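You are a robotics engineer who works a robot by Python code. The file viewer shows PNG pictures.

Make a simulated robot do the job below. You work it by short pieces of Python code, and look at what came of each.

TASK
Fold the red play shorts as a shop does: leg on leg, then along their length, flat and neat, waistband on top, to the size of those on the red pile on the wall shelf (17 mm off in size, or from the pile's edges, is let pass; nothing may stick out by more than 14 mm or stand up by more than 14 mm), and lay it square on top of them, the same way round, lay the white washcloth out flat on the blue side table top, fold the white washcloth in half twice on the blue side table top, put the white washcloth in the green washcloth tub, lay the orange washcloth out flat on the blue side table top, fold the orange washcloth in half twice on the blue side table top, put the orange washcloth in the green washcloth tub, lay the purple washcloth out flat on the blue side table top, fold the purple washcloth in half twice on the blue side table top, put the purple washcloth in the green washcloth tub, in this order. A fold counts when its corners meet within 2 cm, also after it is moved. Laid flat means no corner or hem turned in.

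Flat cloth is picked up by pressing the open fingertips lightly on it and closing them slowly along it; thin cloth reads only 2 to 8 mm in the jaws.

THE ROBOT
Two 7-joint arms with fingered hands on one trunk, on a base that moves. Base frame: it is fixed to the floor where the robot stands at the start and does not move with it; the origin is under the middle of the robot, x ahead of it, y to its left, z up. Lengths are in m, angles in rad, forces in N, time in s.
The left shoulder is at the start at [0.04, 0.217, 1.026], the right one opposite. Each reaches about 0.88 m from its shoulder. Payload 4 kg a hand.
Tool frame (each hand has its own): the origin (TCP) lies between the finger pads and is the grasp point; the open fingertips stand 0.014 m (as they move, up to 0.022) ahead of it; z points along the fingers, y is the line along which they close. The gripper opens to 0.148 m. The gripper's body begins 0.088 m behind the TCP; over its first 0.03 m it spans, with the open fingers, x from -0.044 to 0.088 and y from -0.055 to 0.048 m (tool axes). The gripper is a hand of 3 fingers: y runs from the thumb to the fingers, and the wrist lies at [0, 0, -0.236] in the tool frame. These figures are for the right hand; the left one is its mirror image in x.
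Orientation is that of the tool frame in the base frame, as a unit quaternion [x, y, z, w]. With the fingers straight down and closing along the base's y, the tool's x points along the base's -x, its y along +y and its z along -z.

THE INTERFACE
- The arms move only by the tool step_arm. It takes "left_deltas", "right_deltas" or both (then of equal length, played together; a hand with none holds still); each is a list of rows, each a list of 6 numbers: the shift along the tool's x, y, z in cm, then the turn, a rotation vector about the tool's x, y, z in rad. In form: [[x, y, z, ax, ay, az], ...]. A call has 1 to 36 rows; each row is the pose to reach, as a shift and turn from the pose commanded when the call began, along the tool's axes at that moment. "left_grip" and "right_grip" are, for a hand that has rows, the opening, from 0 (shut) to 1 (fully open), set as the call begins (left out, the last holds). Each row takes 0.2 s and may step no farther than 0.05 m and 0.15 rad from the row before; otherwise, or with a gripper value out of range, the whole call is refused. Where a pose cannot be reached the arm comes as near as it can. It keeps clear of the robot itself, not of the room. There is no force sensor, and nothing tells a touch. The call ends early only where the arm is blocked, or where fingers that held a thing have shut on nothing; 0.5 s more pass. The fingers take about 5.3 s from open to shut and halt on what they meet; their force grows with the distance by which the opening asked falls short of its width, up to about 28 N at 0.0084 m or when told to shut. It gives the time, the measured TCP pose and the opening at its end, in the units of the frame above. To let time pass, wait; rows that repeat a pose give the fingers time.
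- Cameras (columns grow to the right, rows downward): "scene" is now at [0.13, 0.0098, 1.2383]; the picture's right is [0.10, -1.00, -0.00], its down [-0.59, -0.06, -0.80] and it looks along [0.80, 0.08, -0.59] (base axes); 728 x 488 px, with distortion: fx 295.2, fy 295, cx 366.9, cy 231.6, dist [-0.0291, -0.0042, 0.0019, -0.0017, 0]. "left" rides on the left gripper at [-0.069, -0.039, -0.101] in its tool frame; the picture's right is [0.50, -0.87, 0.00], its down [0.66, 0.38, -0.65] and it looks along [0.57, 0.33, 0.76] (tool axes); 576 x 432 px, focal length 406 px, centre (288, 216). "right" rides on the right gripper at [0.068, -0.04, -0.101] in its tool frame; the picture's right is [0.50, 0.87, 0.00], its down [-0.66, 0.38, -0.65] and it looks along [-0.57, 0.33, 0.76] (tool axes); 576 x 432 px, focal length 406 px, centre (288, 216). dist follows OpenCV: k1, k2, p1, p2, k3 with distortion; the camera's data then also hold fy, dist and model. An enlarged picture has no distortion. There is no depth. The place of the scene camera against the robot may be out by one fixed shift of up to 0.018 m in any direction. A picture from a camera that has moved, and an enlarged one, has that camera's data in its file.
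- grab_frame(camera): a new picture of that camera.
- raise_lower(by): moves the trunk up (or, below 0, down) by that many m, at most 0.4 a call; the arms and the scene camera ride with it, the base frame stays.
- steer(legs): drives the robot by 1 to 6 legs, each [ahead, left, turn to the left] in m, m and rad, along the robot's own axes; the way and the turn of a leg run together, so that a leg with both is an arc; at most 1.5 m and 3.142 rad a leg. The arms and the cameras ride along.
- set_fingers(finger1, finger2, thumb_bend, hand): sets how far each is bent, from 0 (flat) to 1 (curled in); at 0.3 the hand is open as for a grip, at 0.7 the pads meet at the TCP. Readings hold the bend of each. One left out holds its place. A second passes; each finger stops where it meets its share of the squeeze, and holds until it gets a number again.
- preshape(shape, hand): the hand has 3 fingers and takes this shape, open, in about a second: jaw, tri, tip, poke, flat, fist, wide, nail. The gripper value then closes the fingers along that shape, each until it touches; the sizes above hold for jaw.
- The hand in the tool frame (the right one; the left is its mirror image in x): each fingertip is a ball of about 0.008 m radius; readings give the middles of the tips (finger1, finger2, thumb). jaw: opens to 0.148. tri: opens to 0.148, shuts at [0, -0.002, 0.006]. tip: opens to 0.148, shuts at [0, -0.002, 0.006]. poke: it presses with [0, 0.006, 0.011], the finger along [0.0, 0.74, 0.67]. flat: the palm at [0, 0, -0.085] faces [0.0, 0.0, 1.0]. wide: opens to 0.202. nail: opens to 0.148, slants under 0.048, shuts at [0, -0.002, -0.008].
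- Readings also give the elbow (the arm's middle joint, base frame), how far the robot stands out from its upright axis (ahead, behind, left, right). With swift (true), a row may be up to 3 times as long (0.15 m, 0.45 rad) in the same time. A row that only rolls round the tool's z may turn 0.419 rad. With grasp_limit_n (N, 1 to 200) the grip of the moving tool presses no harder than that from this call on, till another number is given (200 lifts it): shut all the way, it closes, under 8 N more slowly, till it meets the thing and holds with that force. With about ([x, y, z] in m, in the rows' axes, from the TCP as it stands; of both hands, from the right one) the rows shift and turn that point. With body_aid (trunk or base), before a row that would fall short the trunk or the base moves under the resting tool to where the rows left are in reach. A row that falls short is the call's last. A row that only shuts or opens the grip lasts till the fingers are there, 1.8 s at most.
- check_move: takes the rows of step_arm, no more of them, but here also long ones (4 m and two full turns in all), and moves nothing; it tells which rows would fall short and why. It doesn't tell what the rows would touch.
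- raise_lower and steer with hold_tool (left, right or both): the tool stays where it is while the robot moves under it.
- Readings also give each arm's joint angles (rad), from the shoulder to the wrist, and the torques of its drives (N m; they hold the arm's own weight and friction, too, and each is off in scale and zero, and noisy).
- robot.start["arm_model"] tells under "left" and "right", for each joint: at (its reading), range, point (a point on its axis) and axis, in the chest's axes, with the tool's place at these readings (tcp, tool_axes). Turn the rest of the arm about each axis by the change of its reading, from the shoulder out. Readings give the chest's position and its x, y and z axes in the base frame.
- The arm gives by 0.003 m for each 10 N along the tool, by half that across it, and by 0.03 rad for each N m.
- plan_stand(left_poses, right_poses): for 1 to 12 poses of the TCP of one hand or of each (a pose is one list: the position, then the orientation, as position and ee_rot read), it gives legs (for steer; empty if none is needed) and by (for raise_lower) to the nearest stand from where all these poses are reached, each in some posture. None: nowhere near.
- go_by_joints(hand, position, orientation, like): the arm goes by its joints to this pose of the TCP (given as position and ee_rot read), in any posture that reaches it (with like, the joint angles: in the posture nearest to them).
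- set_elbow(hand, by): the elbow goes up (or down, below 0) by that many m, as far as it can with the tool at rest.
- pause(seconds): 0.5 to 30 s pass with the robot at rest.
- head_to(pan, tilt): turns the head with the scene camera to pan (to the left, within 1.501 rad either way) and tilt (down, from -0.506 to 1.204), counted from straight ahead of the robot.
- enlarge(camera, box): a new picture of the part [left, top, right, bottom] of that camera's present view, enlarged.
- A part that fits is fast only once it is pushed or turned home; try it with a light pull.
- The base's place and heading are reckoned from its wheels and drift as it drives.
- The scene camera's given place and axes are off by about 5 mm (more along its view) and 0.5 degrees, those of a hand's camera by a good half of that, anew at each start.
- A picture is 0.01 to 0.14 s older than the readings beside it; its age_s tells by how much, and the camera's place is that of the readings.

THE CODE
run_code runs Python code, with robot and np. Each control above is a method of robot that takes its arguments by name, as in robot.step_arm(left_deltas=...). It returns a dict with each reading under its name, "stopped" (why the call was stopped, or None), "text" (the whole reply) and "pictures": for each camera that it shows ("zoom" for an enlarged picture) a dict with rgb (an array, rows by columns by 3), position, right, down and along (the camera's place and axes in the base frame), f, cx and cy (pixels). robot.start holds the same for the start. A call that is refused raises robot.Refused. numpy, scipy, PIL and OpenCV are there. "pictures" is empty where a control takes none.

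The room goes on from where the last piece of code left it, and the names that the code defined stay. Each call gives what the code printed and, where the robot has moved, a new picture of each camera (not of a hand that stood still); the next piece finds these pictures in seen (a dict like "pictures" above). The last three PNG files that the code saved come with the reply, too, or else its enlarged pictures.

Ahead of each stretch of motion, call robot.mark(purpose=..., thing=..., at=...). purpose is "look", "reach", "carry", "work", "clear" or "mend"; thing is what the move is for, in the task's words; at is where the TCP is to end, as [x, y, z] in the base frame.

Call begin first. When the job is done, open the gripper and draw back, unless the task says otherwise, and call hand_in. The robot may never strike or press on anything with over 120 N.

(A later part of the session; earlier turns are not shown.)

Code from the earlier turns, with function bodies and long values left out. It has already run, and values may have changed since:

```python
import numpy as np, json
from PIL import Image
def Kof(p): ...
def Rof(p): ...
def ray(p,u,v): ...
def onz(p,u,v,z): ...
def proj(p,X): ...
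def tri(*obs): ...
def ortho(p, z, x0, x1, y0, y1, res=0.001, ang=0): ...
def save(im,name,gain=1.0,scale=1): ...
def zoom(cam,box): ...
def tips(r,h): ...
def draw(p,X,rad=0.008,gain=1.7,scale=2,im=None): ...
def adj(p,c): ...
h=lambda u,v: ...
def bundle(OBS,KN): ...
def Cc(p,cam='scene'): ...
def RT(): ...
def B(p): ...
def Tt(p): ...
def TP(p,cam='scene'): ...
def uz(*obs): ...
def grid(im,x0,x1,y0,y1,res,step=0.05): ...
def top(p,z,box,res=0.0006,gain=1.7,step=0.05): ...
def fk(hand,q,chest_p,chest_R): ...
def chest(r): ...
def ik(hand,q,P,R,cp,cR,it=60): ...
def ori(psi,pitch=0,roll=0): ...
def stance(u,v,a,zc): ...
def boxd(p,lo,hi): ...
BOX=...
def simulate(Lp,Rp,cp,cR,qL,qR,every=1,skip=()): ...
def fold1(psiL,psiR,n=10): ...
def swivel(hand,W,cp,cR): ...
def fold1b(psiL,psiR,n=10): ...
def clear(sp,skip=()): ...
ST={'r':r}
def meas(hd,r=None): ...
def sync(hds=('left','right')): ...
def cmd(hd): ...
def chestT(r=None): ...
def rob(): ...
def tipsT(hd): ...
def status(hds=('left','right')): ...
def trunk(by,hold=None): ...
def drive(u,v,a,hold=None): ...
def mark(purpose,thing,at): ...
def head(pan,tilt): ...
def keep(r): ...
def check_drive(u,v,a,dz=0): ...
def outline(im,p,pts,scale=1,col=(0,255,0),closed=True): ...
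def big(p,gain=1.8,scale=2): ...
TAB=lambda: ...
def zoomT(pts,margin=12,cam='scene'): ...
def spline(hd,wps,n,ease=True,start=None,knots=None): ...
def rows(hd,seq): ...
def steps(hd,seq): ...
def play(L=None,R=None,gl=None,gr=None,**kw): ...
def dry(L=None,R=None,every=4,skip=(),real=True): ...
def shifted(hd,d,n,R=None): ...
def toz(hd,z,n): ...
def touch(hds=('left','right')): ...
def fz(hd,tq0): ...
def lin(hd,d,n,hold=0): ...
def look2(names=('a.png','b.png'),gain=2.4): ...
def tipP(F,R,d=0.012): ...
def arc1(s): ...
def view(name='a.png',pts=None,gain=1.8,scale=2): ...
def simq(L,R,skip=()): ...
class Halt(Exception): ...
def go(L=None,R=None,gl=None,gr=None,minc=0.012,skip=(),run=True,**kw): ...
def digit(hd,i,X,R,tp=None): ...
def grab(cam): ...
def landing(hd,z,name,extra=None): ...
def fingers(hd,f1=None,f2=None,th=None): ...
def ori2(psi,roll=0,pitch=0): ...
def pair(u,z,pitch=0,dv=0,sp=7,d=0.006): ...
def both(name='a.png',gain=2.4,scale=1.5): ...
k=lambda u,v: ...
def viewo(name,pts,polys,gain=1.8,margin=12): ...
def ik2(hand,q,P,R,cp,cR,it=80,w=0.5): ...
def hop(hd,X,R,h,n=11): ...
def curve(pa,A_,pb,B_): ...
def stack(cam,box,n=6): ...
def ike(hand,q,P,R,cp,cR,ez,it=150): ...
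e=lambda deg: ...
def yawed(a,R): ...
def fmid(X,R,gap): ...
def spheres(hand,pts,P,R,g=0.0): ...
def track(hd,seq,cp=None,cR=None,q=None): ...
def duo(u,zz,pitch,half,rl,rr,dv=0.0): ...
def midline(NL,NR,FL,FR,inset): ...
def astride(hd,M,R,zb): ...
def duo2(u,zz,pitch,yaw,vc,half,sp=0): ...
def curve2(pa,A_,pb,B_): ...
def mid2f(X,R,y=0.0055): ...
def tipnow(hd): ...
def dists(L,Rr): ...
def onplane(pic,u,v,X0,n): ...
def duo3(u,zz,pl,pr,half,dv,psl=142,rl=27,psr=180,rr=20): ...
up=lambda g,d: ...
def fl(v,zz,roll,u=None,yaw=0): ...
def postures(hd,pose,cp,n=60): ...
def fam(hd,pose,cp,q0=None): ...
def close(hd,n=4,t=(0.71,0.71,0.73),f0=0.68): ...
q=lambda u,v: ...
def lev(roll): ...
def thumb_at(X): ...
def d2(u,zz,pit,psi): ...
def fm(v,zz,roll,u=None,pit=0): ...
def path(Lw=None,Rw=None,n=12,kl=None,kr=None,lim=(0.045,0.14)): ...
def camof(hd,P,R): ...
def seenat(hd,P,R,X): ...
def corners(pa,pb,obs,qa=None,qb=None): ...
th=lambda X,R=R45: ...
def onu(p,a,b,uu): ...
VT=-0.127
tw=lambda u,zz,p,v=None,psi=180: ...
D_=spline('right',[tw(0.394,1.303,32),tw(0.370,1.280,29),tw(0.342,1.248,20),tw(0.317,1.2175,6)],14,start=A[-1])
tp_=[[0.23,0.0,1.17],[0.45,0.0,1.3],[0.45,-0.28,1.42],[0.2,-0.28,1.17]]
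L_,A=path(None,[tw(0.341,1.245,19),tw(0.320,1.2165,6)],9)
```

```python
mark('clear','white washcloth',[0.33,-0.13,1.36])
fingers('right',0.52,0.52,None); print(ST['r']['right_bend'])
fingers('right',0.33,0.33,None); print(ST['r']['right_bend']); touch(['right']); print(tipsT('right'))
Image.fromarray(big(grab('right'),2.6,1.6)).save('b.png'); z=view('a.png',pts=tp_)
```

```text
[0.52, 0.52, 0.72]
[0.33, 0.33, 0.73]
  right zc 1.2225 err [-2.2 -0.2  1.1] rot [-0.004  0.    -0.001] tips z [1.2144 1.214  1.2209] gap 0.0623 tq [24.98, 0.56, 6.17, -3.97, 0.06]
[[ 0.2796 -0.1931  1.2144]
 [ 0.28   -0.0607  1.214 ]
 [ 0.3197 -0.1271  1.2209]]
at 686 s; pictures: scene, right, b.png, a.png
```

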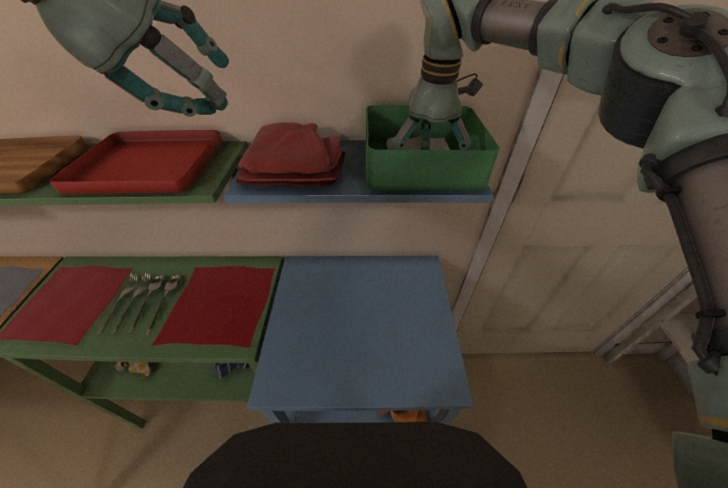

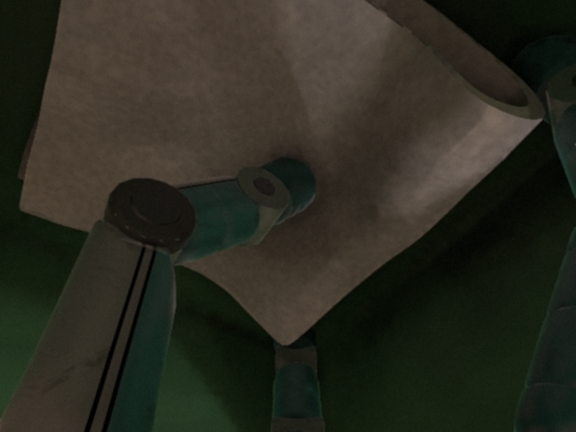

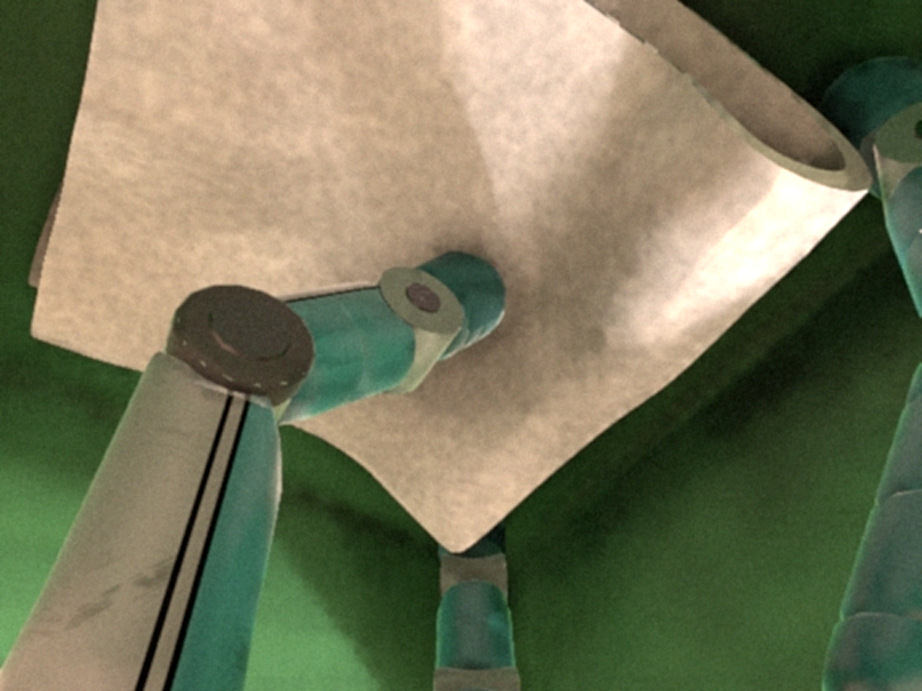

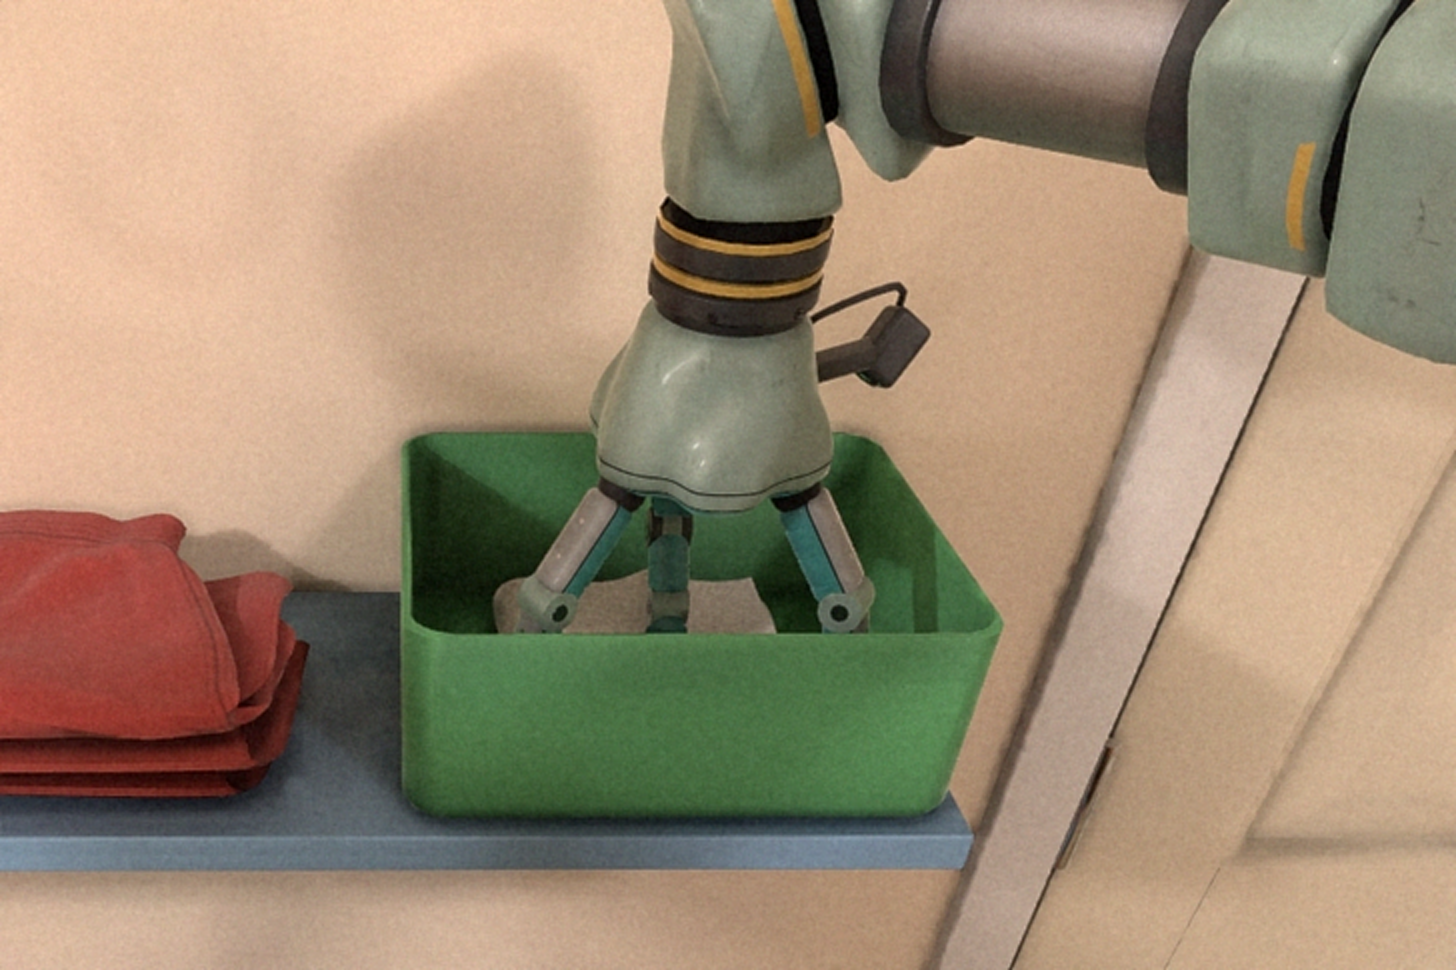

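```python
Cn=np.array([0.41,-0.18,1.21])
V1=tw(0.385,1.335,34,v=-0.16); print(seenat('right',*V1,Cn))
L_,A=path(None,[tw(0.318,1.224,6),tw(0.311,1.232,5),tw(0.312,1.262,6),tw(0.335,1.315,18,v=-0.135),V1],16,kr=[0.12,0.24,0.42,0.7,1])
go(None,A,minc=0.003); pr=TP(grab('right'),'right'); Image.fromarray(big(pr,2.6,1.6)).save('b.png'); z=view('a.png',pts=tp_)
c_=proj(pr,Cn)[0]; print(c_); zr0=stack('right',[c_[0]-60,max(0,c_[1]-45),c_[0]+60,max(0,c_[1]-45)+90],8); Image.fromarray(big(zr0,2.6,1.6)).save('c.png')
```

```text
(array([ 0.358, -0.228,  1.446]), array([383.,  73.]))
plan: rows 16 room (0.021, 'shelf', 17, 'right', 0) arms (0.264, 17, 12, 3) ik 0.0001
[383.1551  67.7206]
at 690 s; pictures: scene, right, b.png, a.png, c.png
```

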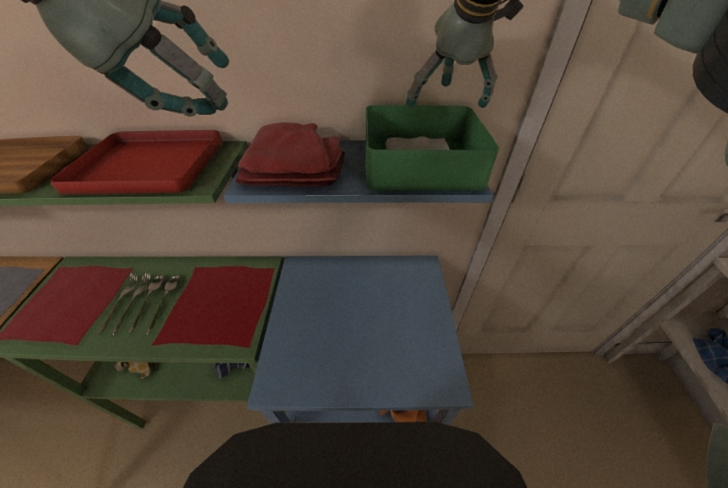

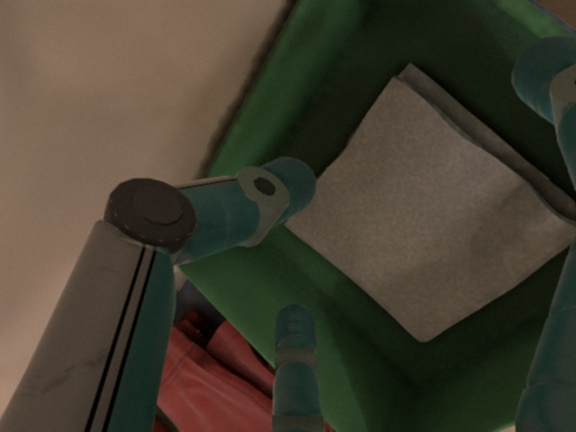

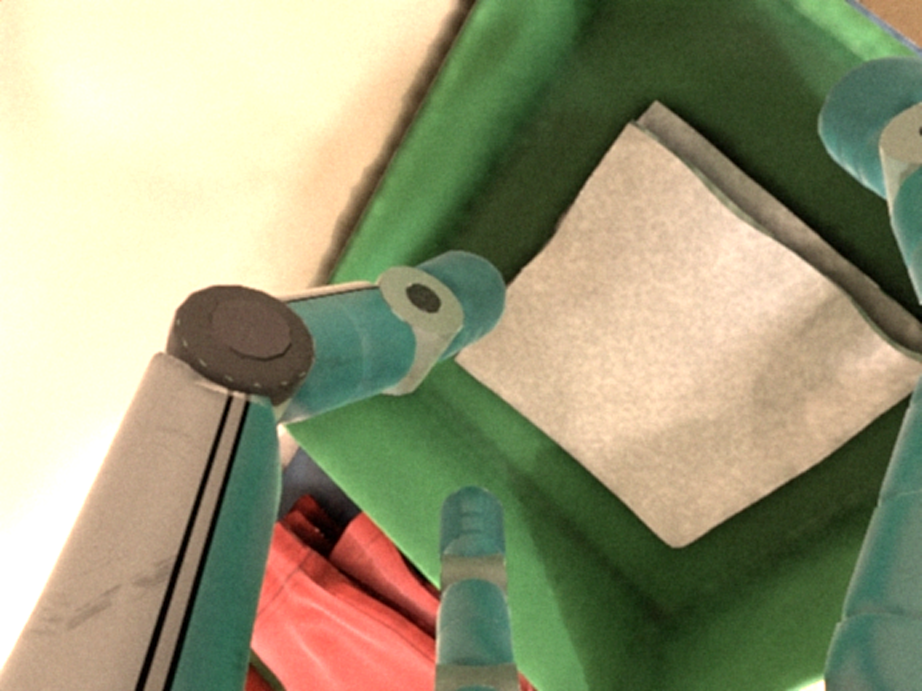

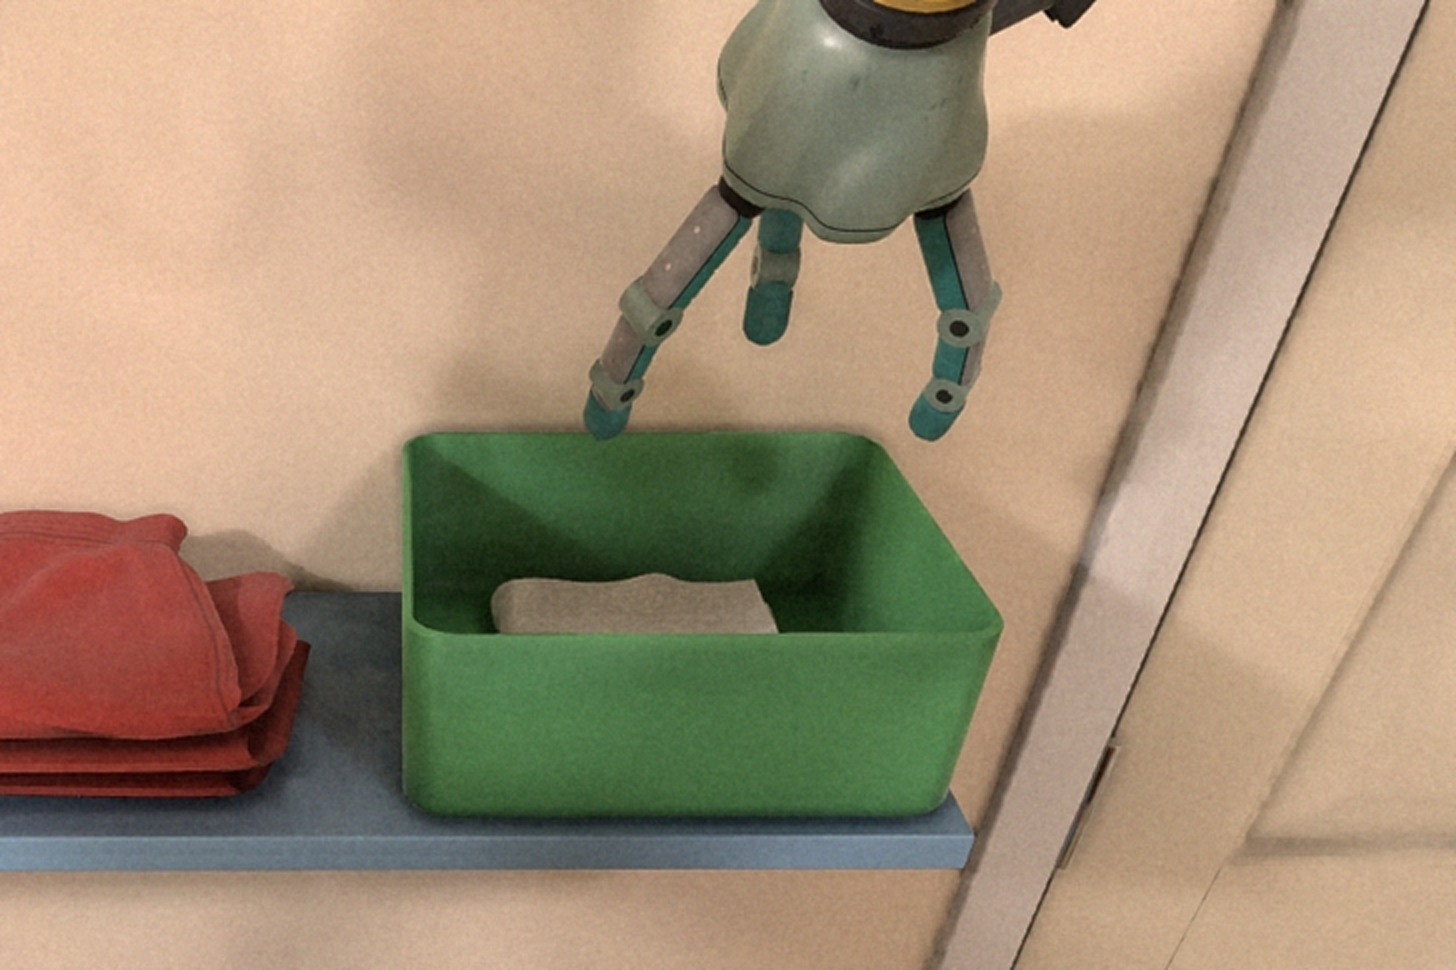

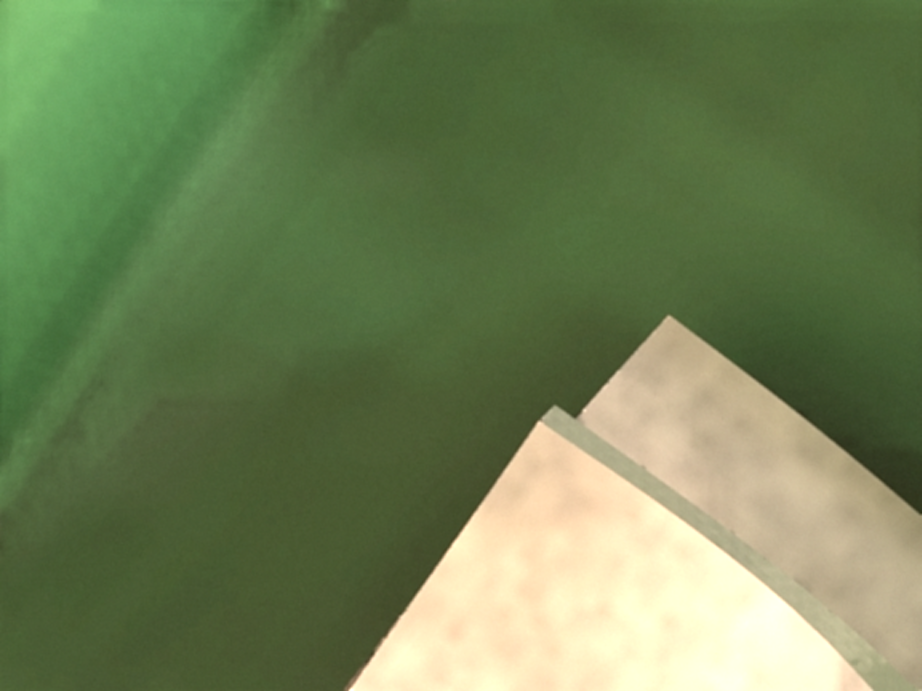

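```python
print(tri((z,*h(754,580)),(zr0,*q(540,420)))); c3=onz(zr0,*q(668,316),1.209); print(c3)
Cn=np.array([c3[0],c3[1]+0.008,1.203])
V2=tipP([0.402,-0.212,1.315],ori2(180,20,31),0.006); print(seenat('right',*V2,Cn))
mark('look','white washcloth',V2[0])
L_,A=path(None,[V2],10); go(None,A,gr=0.036,minc=0.003)
pr=TP(grab('right'),'right'); Image.fromarray(big(pr,2.6,1.6)).save('b.png')
c_=proj(pr,Cn)[0]; print(c_); zr=stack('right',[c_[0]-60,max(0,c_[1]-45),c_[0]+60,max(0,c_[1]-45)+90],8); Image.fromarray(big(zr,2.6,1.6)).save('c.png')
```

```text
(array([ 0.4002, -0.1824,  1.2189]), [0.0008, 0.0008])
[ 0.3996 -0.1905  1.209 ]
(array([ 0.397, -0.313,  1.402]), array([387., 119.]))
plan: rows 10 room (0.033, 'wall', 18, 'right', 9) arms (0.298, 16, 12, 0) ik 0.0001
[387.0215 110.3975]
at 693 s; pictures: scene, right, b.png, c.png
```

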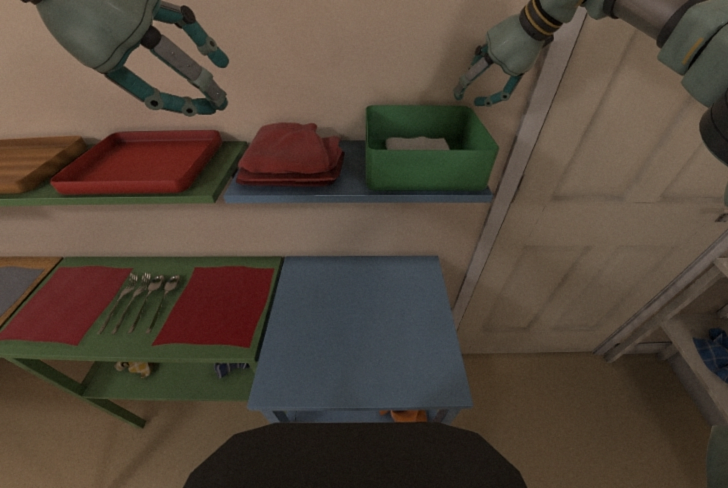

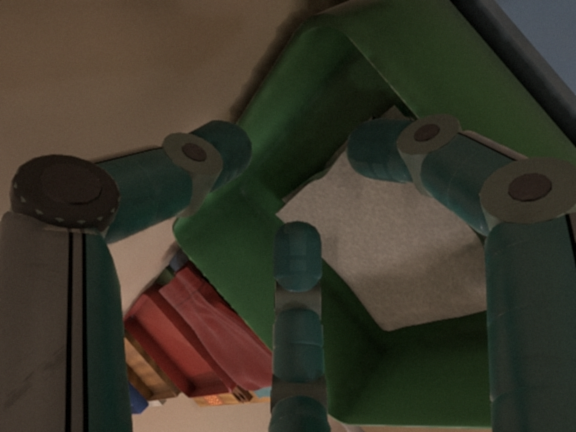

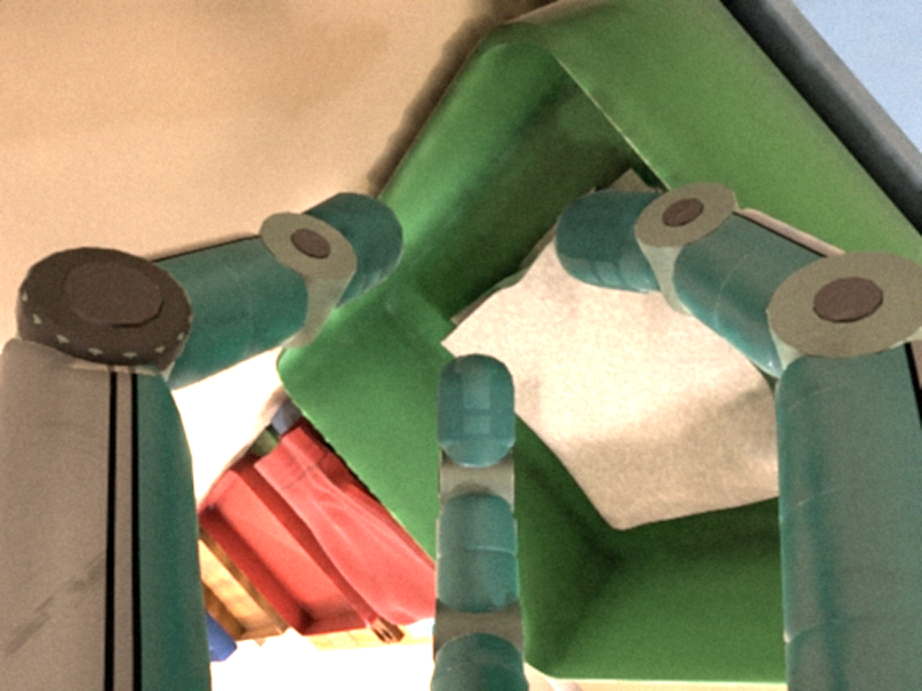

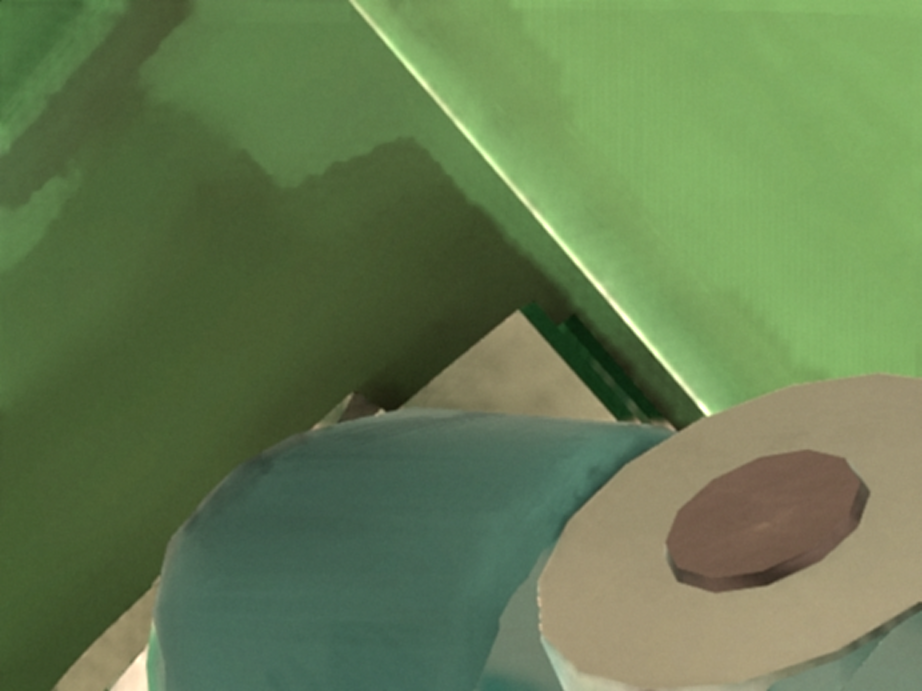

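```python
fingers('right',0.68,0.68,0.55)
zr=stack('right',[c_[0]-50,c_[1]-25,c_[0]+50,c_[1]+50],12); Image.fromarray(big(zr,3.6,1.6)).save('c.png')
pr=TP(grab('right'),'right'); Image.fromarray(big(pr,2.6,1.6)).save('b.png')
```

```text
at 694 s; pictures: scene, right, c.png, b.png
```

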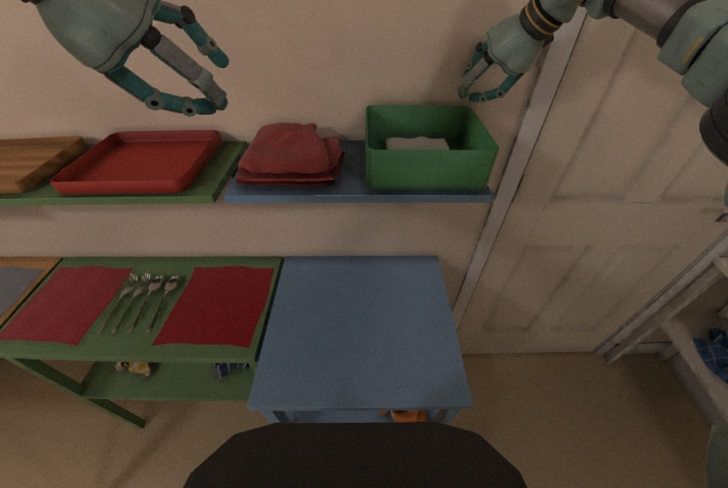

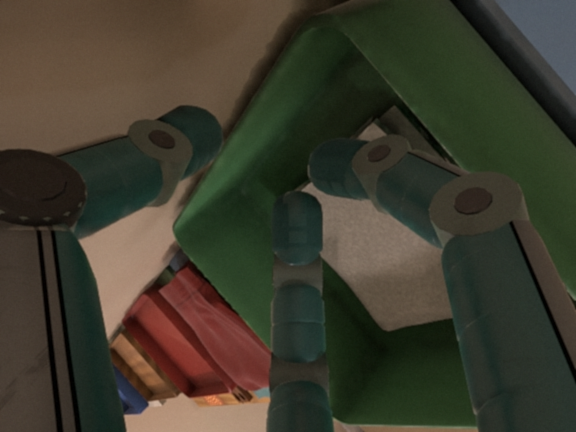

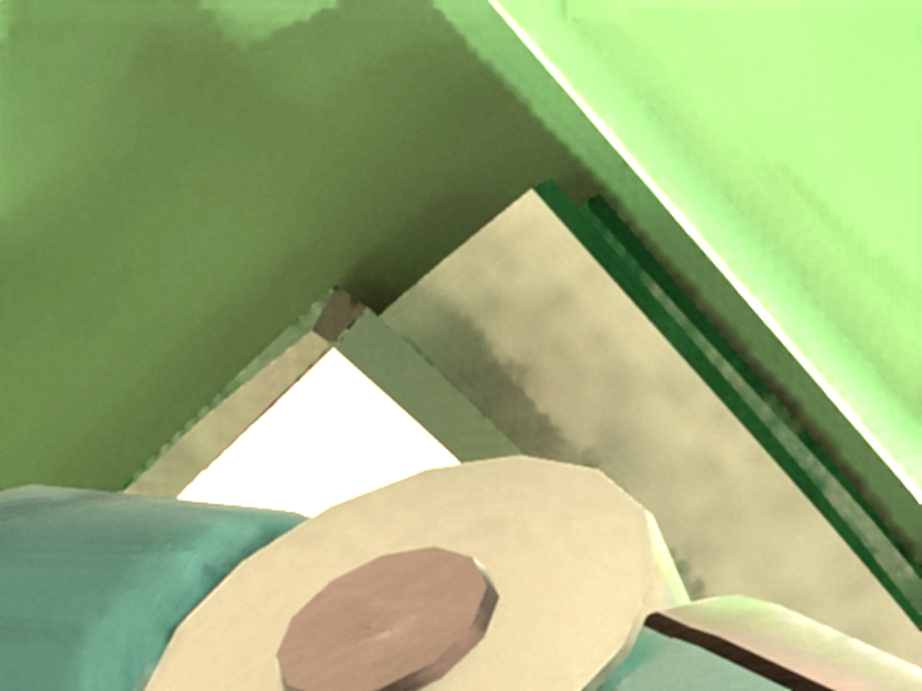

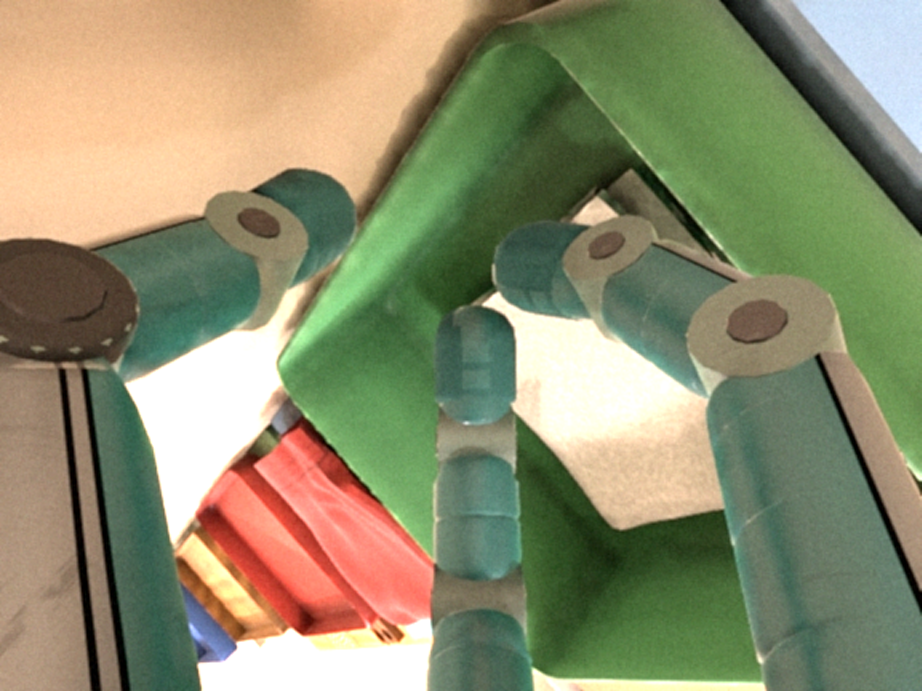

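```python
c4=tri((zr0,*q(540,420)),(zr,*q(333,347))); c4b=tri((zr0,*q(555,405)),(zr,*q(368,307))); c3=tri((zr0,*q(668,316)),(zr,*q(532,188))); print(c4,c4b,c3)
for nm,p_,zs_ in(('2 upper',(588,203),(1.203,1.206)),('1 upper',(313,330),(1.198,1.201,1.204)),('1 lower',(337,288),(1.194,1.197,1.200))):
    print(nm,[np.round(onz(zr,*q(*p_),zz),4) for zz in zs_])
```

```text
(array([ 0.3999, -0.182 ,  1.22  ]), [0.0004, 0.0004]) (array([ 0.4004, -0.1826,  1.2158]), [0.0005, 0.0005]) (array([ 0.3994, -0.1904,  1.2073]), [0.0005, 0.0005])
2 upper [array([ 0.3961, -0.1901,  1.203 ]), array([ 0.3961, -0.1919,  1.206 ])]
1 upper [array([ 0.4017, -0.1663,  1.198 ]), array([ 0.4016, -0.1684,  1.201 ]), array([ 0.4015, -0.1706,  1.204 ])]
1 lower [array([ 0.4028, -0.167 ,  1.194 ]), array([ 0.4027, -0.169 ,  1.197 ]), array([ 0.4026, -0.1711,  1.2   ])]
at 694 s; pictures: none, as the robot has not moved
```

```python
pr=TP(grab('right'),'right')
print('nose far top',tri((z,*h(500,583)),(pr,*q(443,343))))
print('nose side',[np.round(onu(z,*h(491,603),uu),4) for uu in(0.38,0.39,0.40)])
print('nose near',[np.round(onz(pr,*q(618,528),zz),4) for zz in(1.205,1.215)])
fingers('right',0.22,0.22,0.72); tp=np.array(ST['r']['right_fingertips']); print(tp)
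```

```text
nose far top (array([ 0.397 , -0.0589,  1.2182]), [0.0005, 0.0005])
nose side [array([ 0.38  , -0.0535,  1.2168]), array([ 0.39  , -0.0542,  1.2118]), array([ 0.4   , -0.0549,  1.2067])]
nose near [array([ 0.2662, -0.0512,  1.205 ]), array([ 0.2727, -0.0643,  1.215 ])]
[[ 0.0694  0.0402  0.0062]
 [-0.0678  0.0402  0.0057]
 [ 0.0001 -0.004   0.0037]]
at 695 s; pictures: scene, right
```

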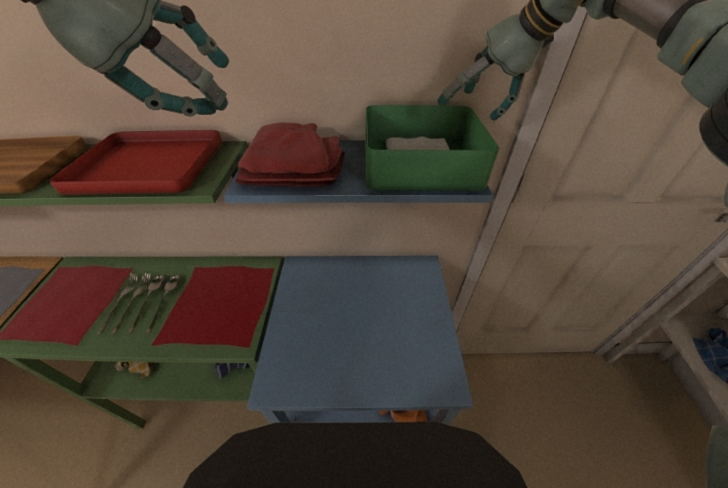

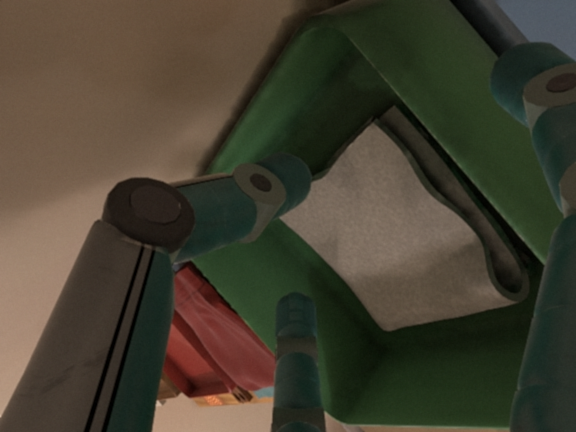

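```python
mark('mend','white washcloth',[0.41,-0.122,1.235])
fingers('right',0.22,0.22,0.76); print(ST['r']['right_bend']); tp=np.array(ST['r']['right_fingertips']); print(tp)
R42=ori(180,42)
fl2=lambda X,R=R42:(np.array(X,float)-R@((tp[0]+tp[1])/2),R)
L_,A=path(None,[fl2([0.368,-0.165,1.312],ori2(180,9,37)),fl2([0.372,-0.122,1.29]),fl2([0.382,-0.122,1.235]),fl2([0.384,-0.122,1.215])],14)
for P,R in A[::2]+A[-1:]: print([np.round(P+R@t,3).tolist() for t in tp],np.round(P+R@[0,-0.045,-0.035],3))
print(track('right',A)); go(None,A,minc=-0.02,run=False)
```

```text
[0.22, 0.22, 0.75]
[[ 0.0788  0.0463  0.002 ]
 [-0.0794  0.0465  0.0023]
 [-0.0002  0.0034 -0.0011]]
[[0.374, -0.285, 1.275], [0.347, -0.135, 1.319], [0.396, -0.211, 1.322]] [ 0.421 -0.222  1.374]
[[0.376, -0.264, 1.294], [0.354, -0.11, 1.325], [0.399, -0.188, 1.336]] [ 0.42  -0.197  1.391]
[[0.375, -0.239, 1.303], [0.362, -0.082, 1.32], [0.401, -0.161, 1.34]] [ 0.419 -0.166  1.396]
[[0.373, -0.207, 1.296], [0.369, -0.048, 1.301], [0.401, -0.128, 1.329]] [ 0.416 -0.13   1.386]
[[0.374, -0.201, 1.277], [0.374, -0.043, 1.277], [0.404, -0.122, 1.308]] [ 0.417 -0.122  1.366]
[[0.38, -0.201, 1.245], [0.381, -0.043, 1.245], [0.41, -0.122, 1.276]] [ 0.424 -0.122  1.334]
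[[0.384, -0.201, 1.219], [0.384, -0.043, 1.219], [0.413, -0.122, 1.25]] [ 0.427 -0.122  1.307]
[[0.384, -0.201, 1.215], [0.384, -0.043, 1.215], [0.414, -0.122, 1.246]] [ 0.427 -0.122  1.304]
(np.float64(0.0002), (0.58, 3), (0.006, 'tubB', 17), array([ 1.99,  0.31, -1.98,  1.2 , -2.02,  1.17,  0.68]), array([ 0.05, -0.3 ,  1.44]))
plan: rows 14 room (0.006, 'tubB', 17, 'right', 12) arms (0.241, 17, 12, 12) ik 0.0002
at 696 s; pictures: scene, right
```

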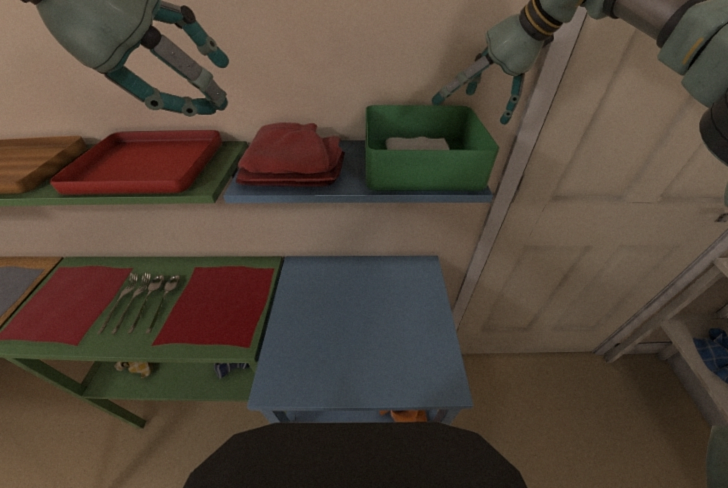

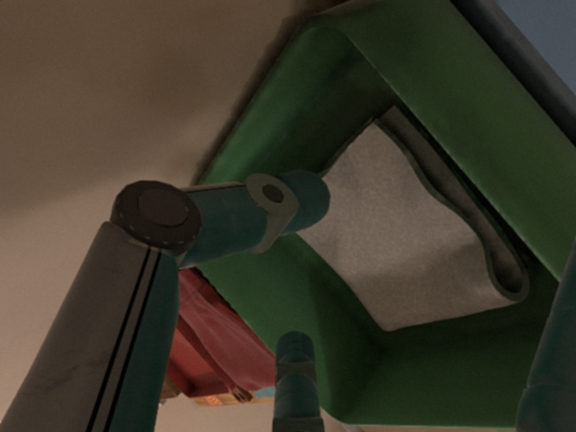

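```python
fingers('right',0.17,0.17,None); tp=np.array(ST['r']['right_fingertips']); print(tp)
L_,A=path(None,[fl2([0.368,-0.168,1.316],ori2(180,9,37)),fl2([0.372,-0.122,1.29]),fl2([0.382,-0.122,1.235]),fl2([0.386,-0.122,1.2035])],17)
go(None,A,minc=-0.02); touch(['right']); print(tipsT('right'))
pr=TP(grab('right'),'right'); Image.fromarray(big(pr,2.8,1.6)).save('b.png'); z=view('a.png',pts=tp_)
```

```text
[[ 0.0835  0.0495 -0.0023]
 [-0.0845  0.0496 -0.0014]
 [-0.0002  0.0034 -0.0011]]
plan: rows 17 room (-0.001, 'tubB', 17, 'right', 15) arms (0.243, 17, 12, 14) ik 0.0001
  right zc 1.2353 err [-2.6 -0.1  1.8] rot [ 0.004 -0.003  0.001] tips z [1.2053 1.2052 1.2356] gap 0.081 tq [24.6, 0.11, 7.41, -4.44, -0.5]
[[ 0.3833 -0.206   1.2053]
 [ 0.3837 -0.038   1.2052]
 [ 0.4182 -0.1224  1.2356]]
at 701 s; pictures: scene, right, b.png, a.png
```

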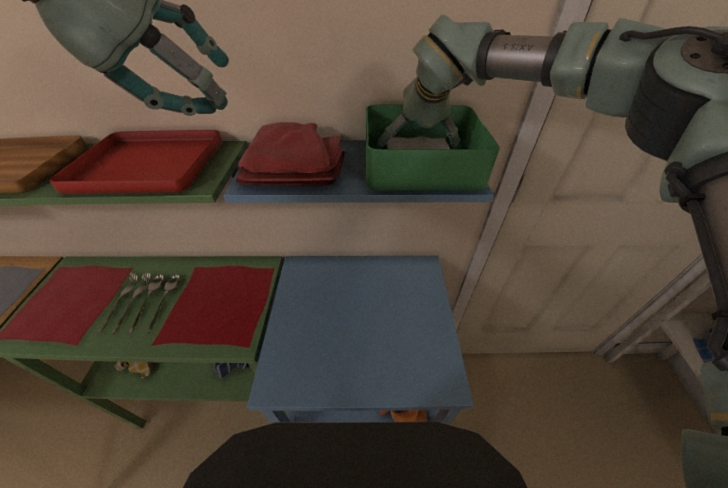

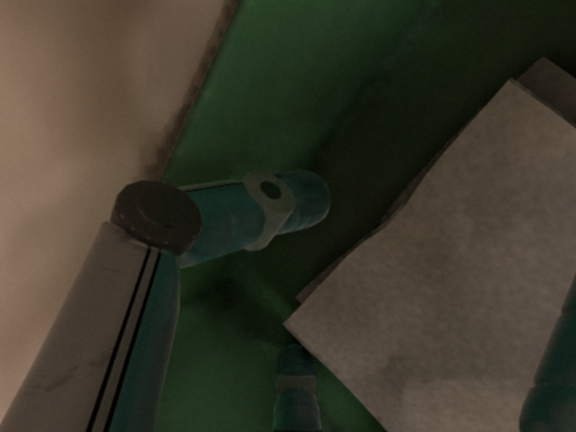

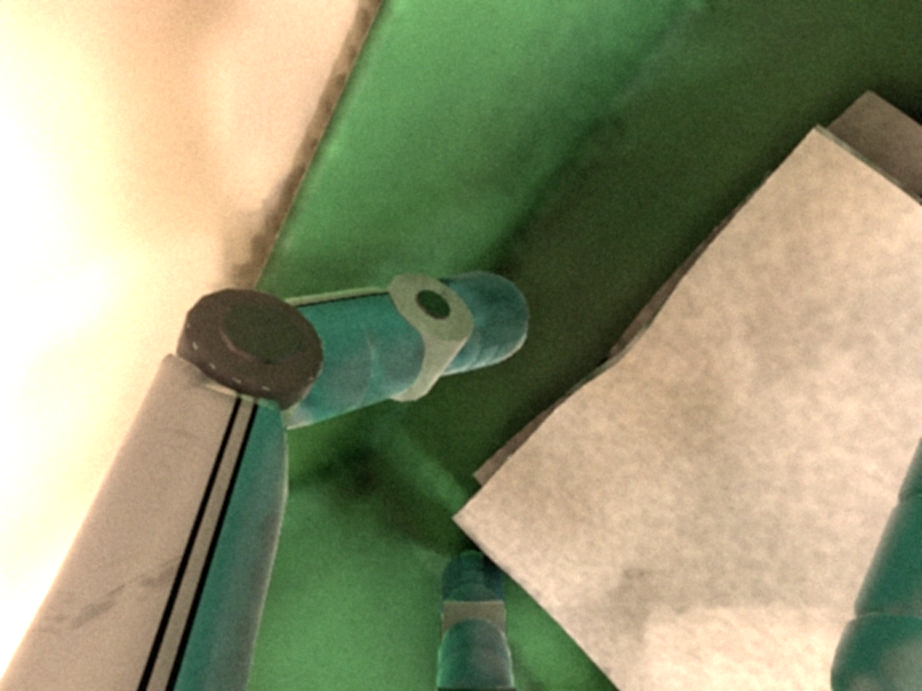

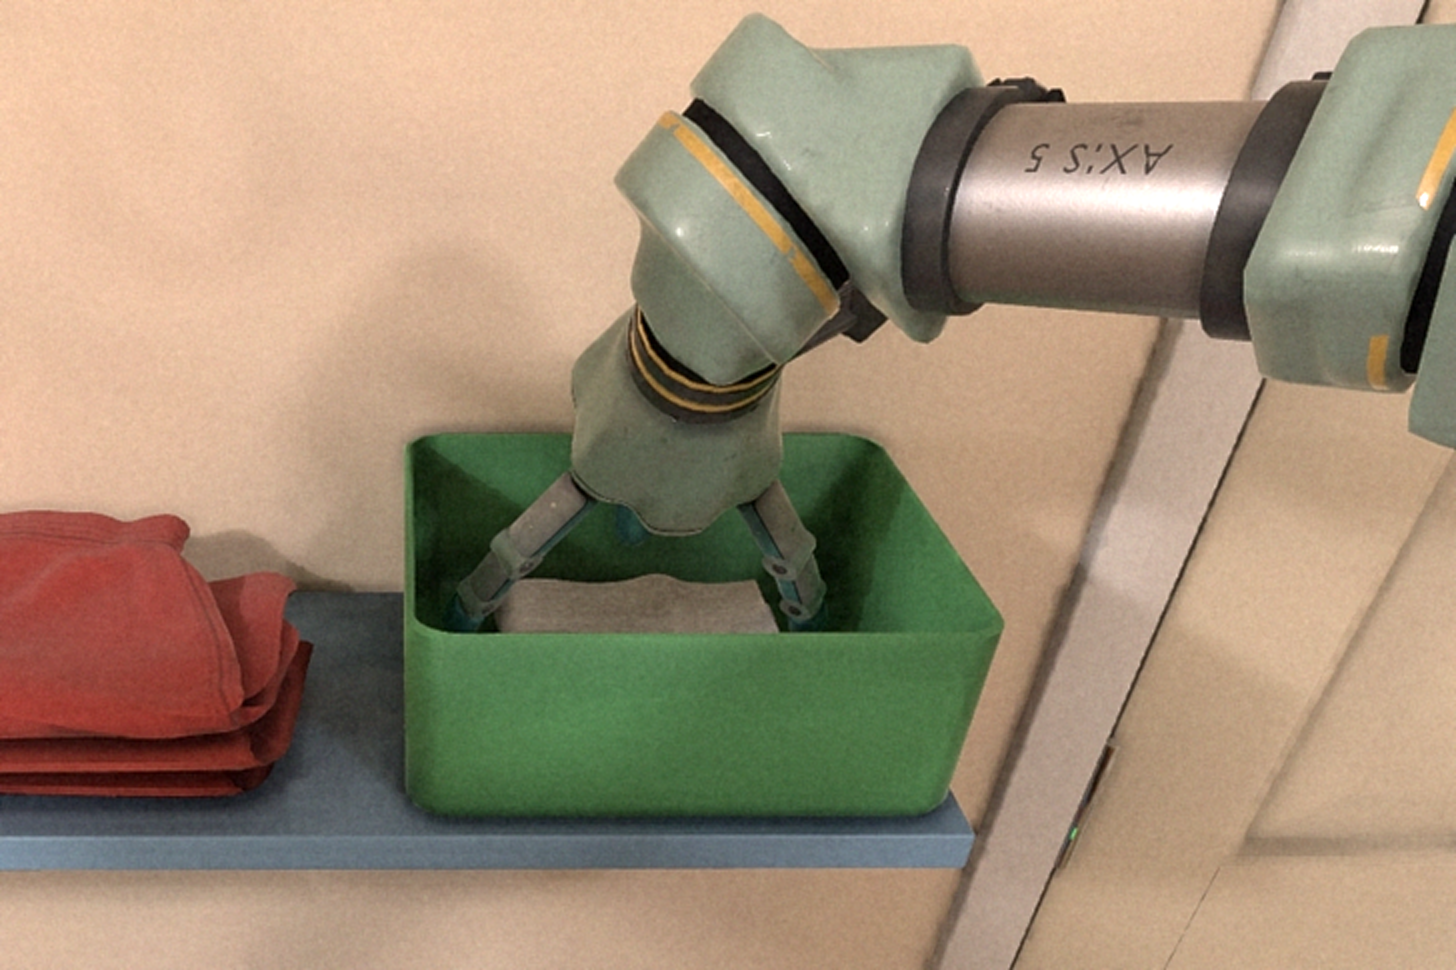

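```python
go(None,shifted('right',[-0.007,0,-0.002],2),minc=-0.02)
fingers('right',0.25,0.25,None); print(tipsT('right'))
Image.fromarray(big(grab('right'),2.8,1.6)).save('c.png')
fingers('right',0.31,0.31,None); print(tipsT('right')); touch(['right'])
pr=TP(grab('right'),'right'); Image.fromarray(big(pr,2.8,1.6)).save('b.png'); z=view('a.png',pts=[[0.3,-0.02,1.2],[0.44,-0.02,1.27],[0.44,-0.23,1.27],[0.3,-0.23,1.2]],gain=2.6)
```

```text
plan: rows 2 room (0.002, 'tubB', 17, 'right', 0) arms (0.242, 17, 12, 1) ik 0.0001
[[ 0.3898 -0.1935  1.2036]
 [ 0.384  -0.0466  1.2037]
 [ 0.4116 -0.1234  1.2337]]
[[ 0.3866 -0.1983  1.2035]
 [ 0.3896 -0.0535  1.2037]
 [ 0.4129 -0.1232  1.2339]]
  right zc 1.2333 err [-2.  -0.4  1.6] rot [ 0.002 -0.002  0.   ] tips z [1.2035 1.2037 1.2339] gap 0.07 tq [24.05, 0.4, 7.52, -3.69, -0.41]
at 705 s; pictures: scene, right, c.png, b.png, a.png
```

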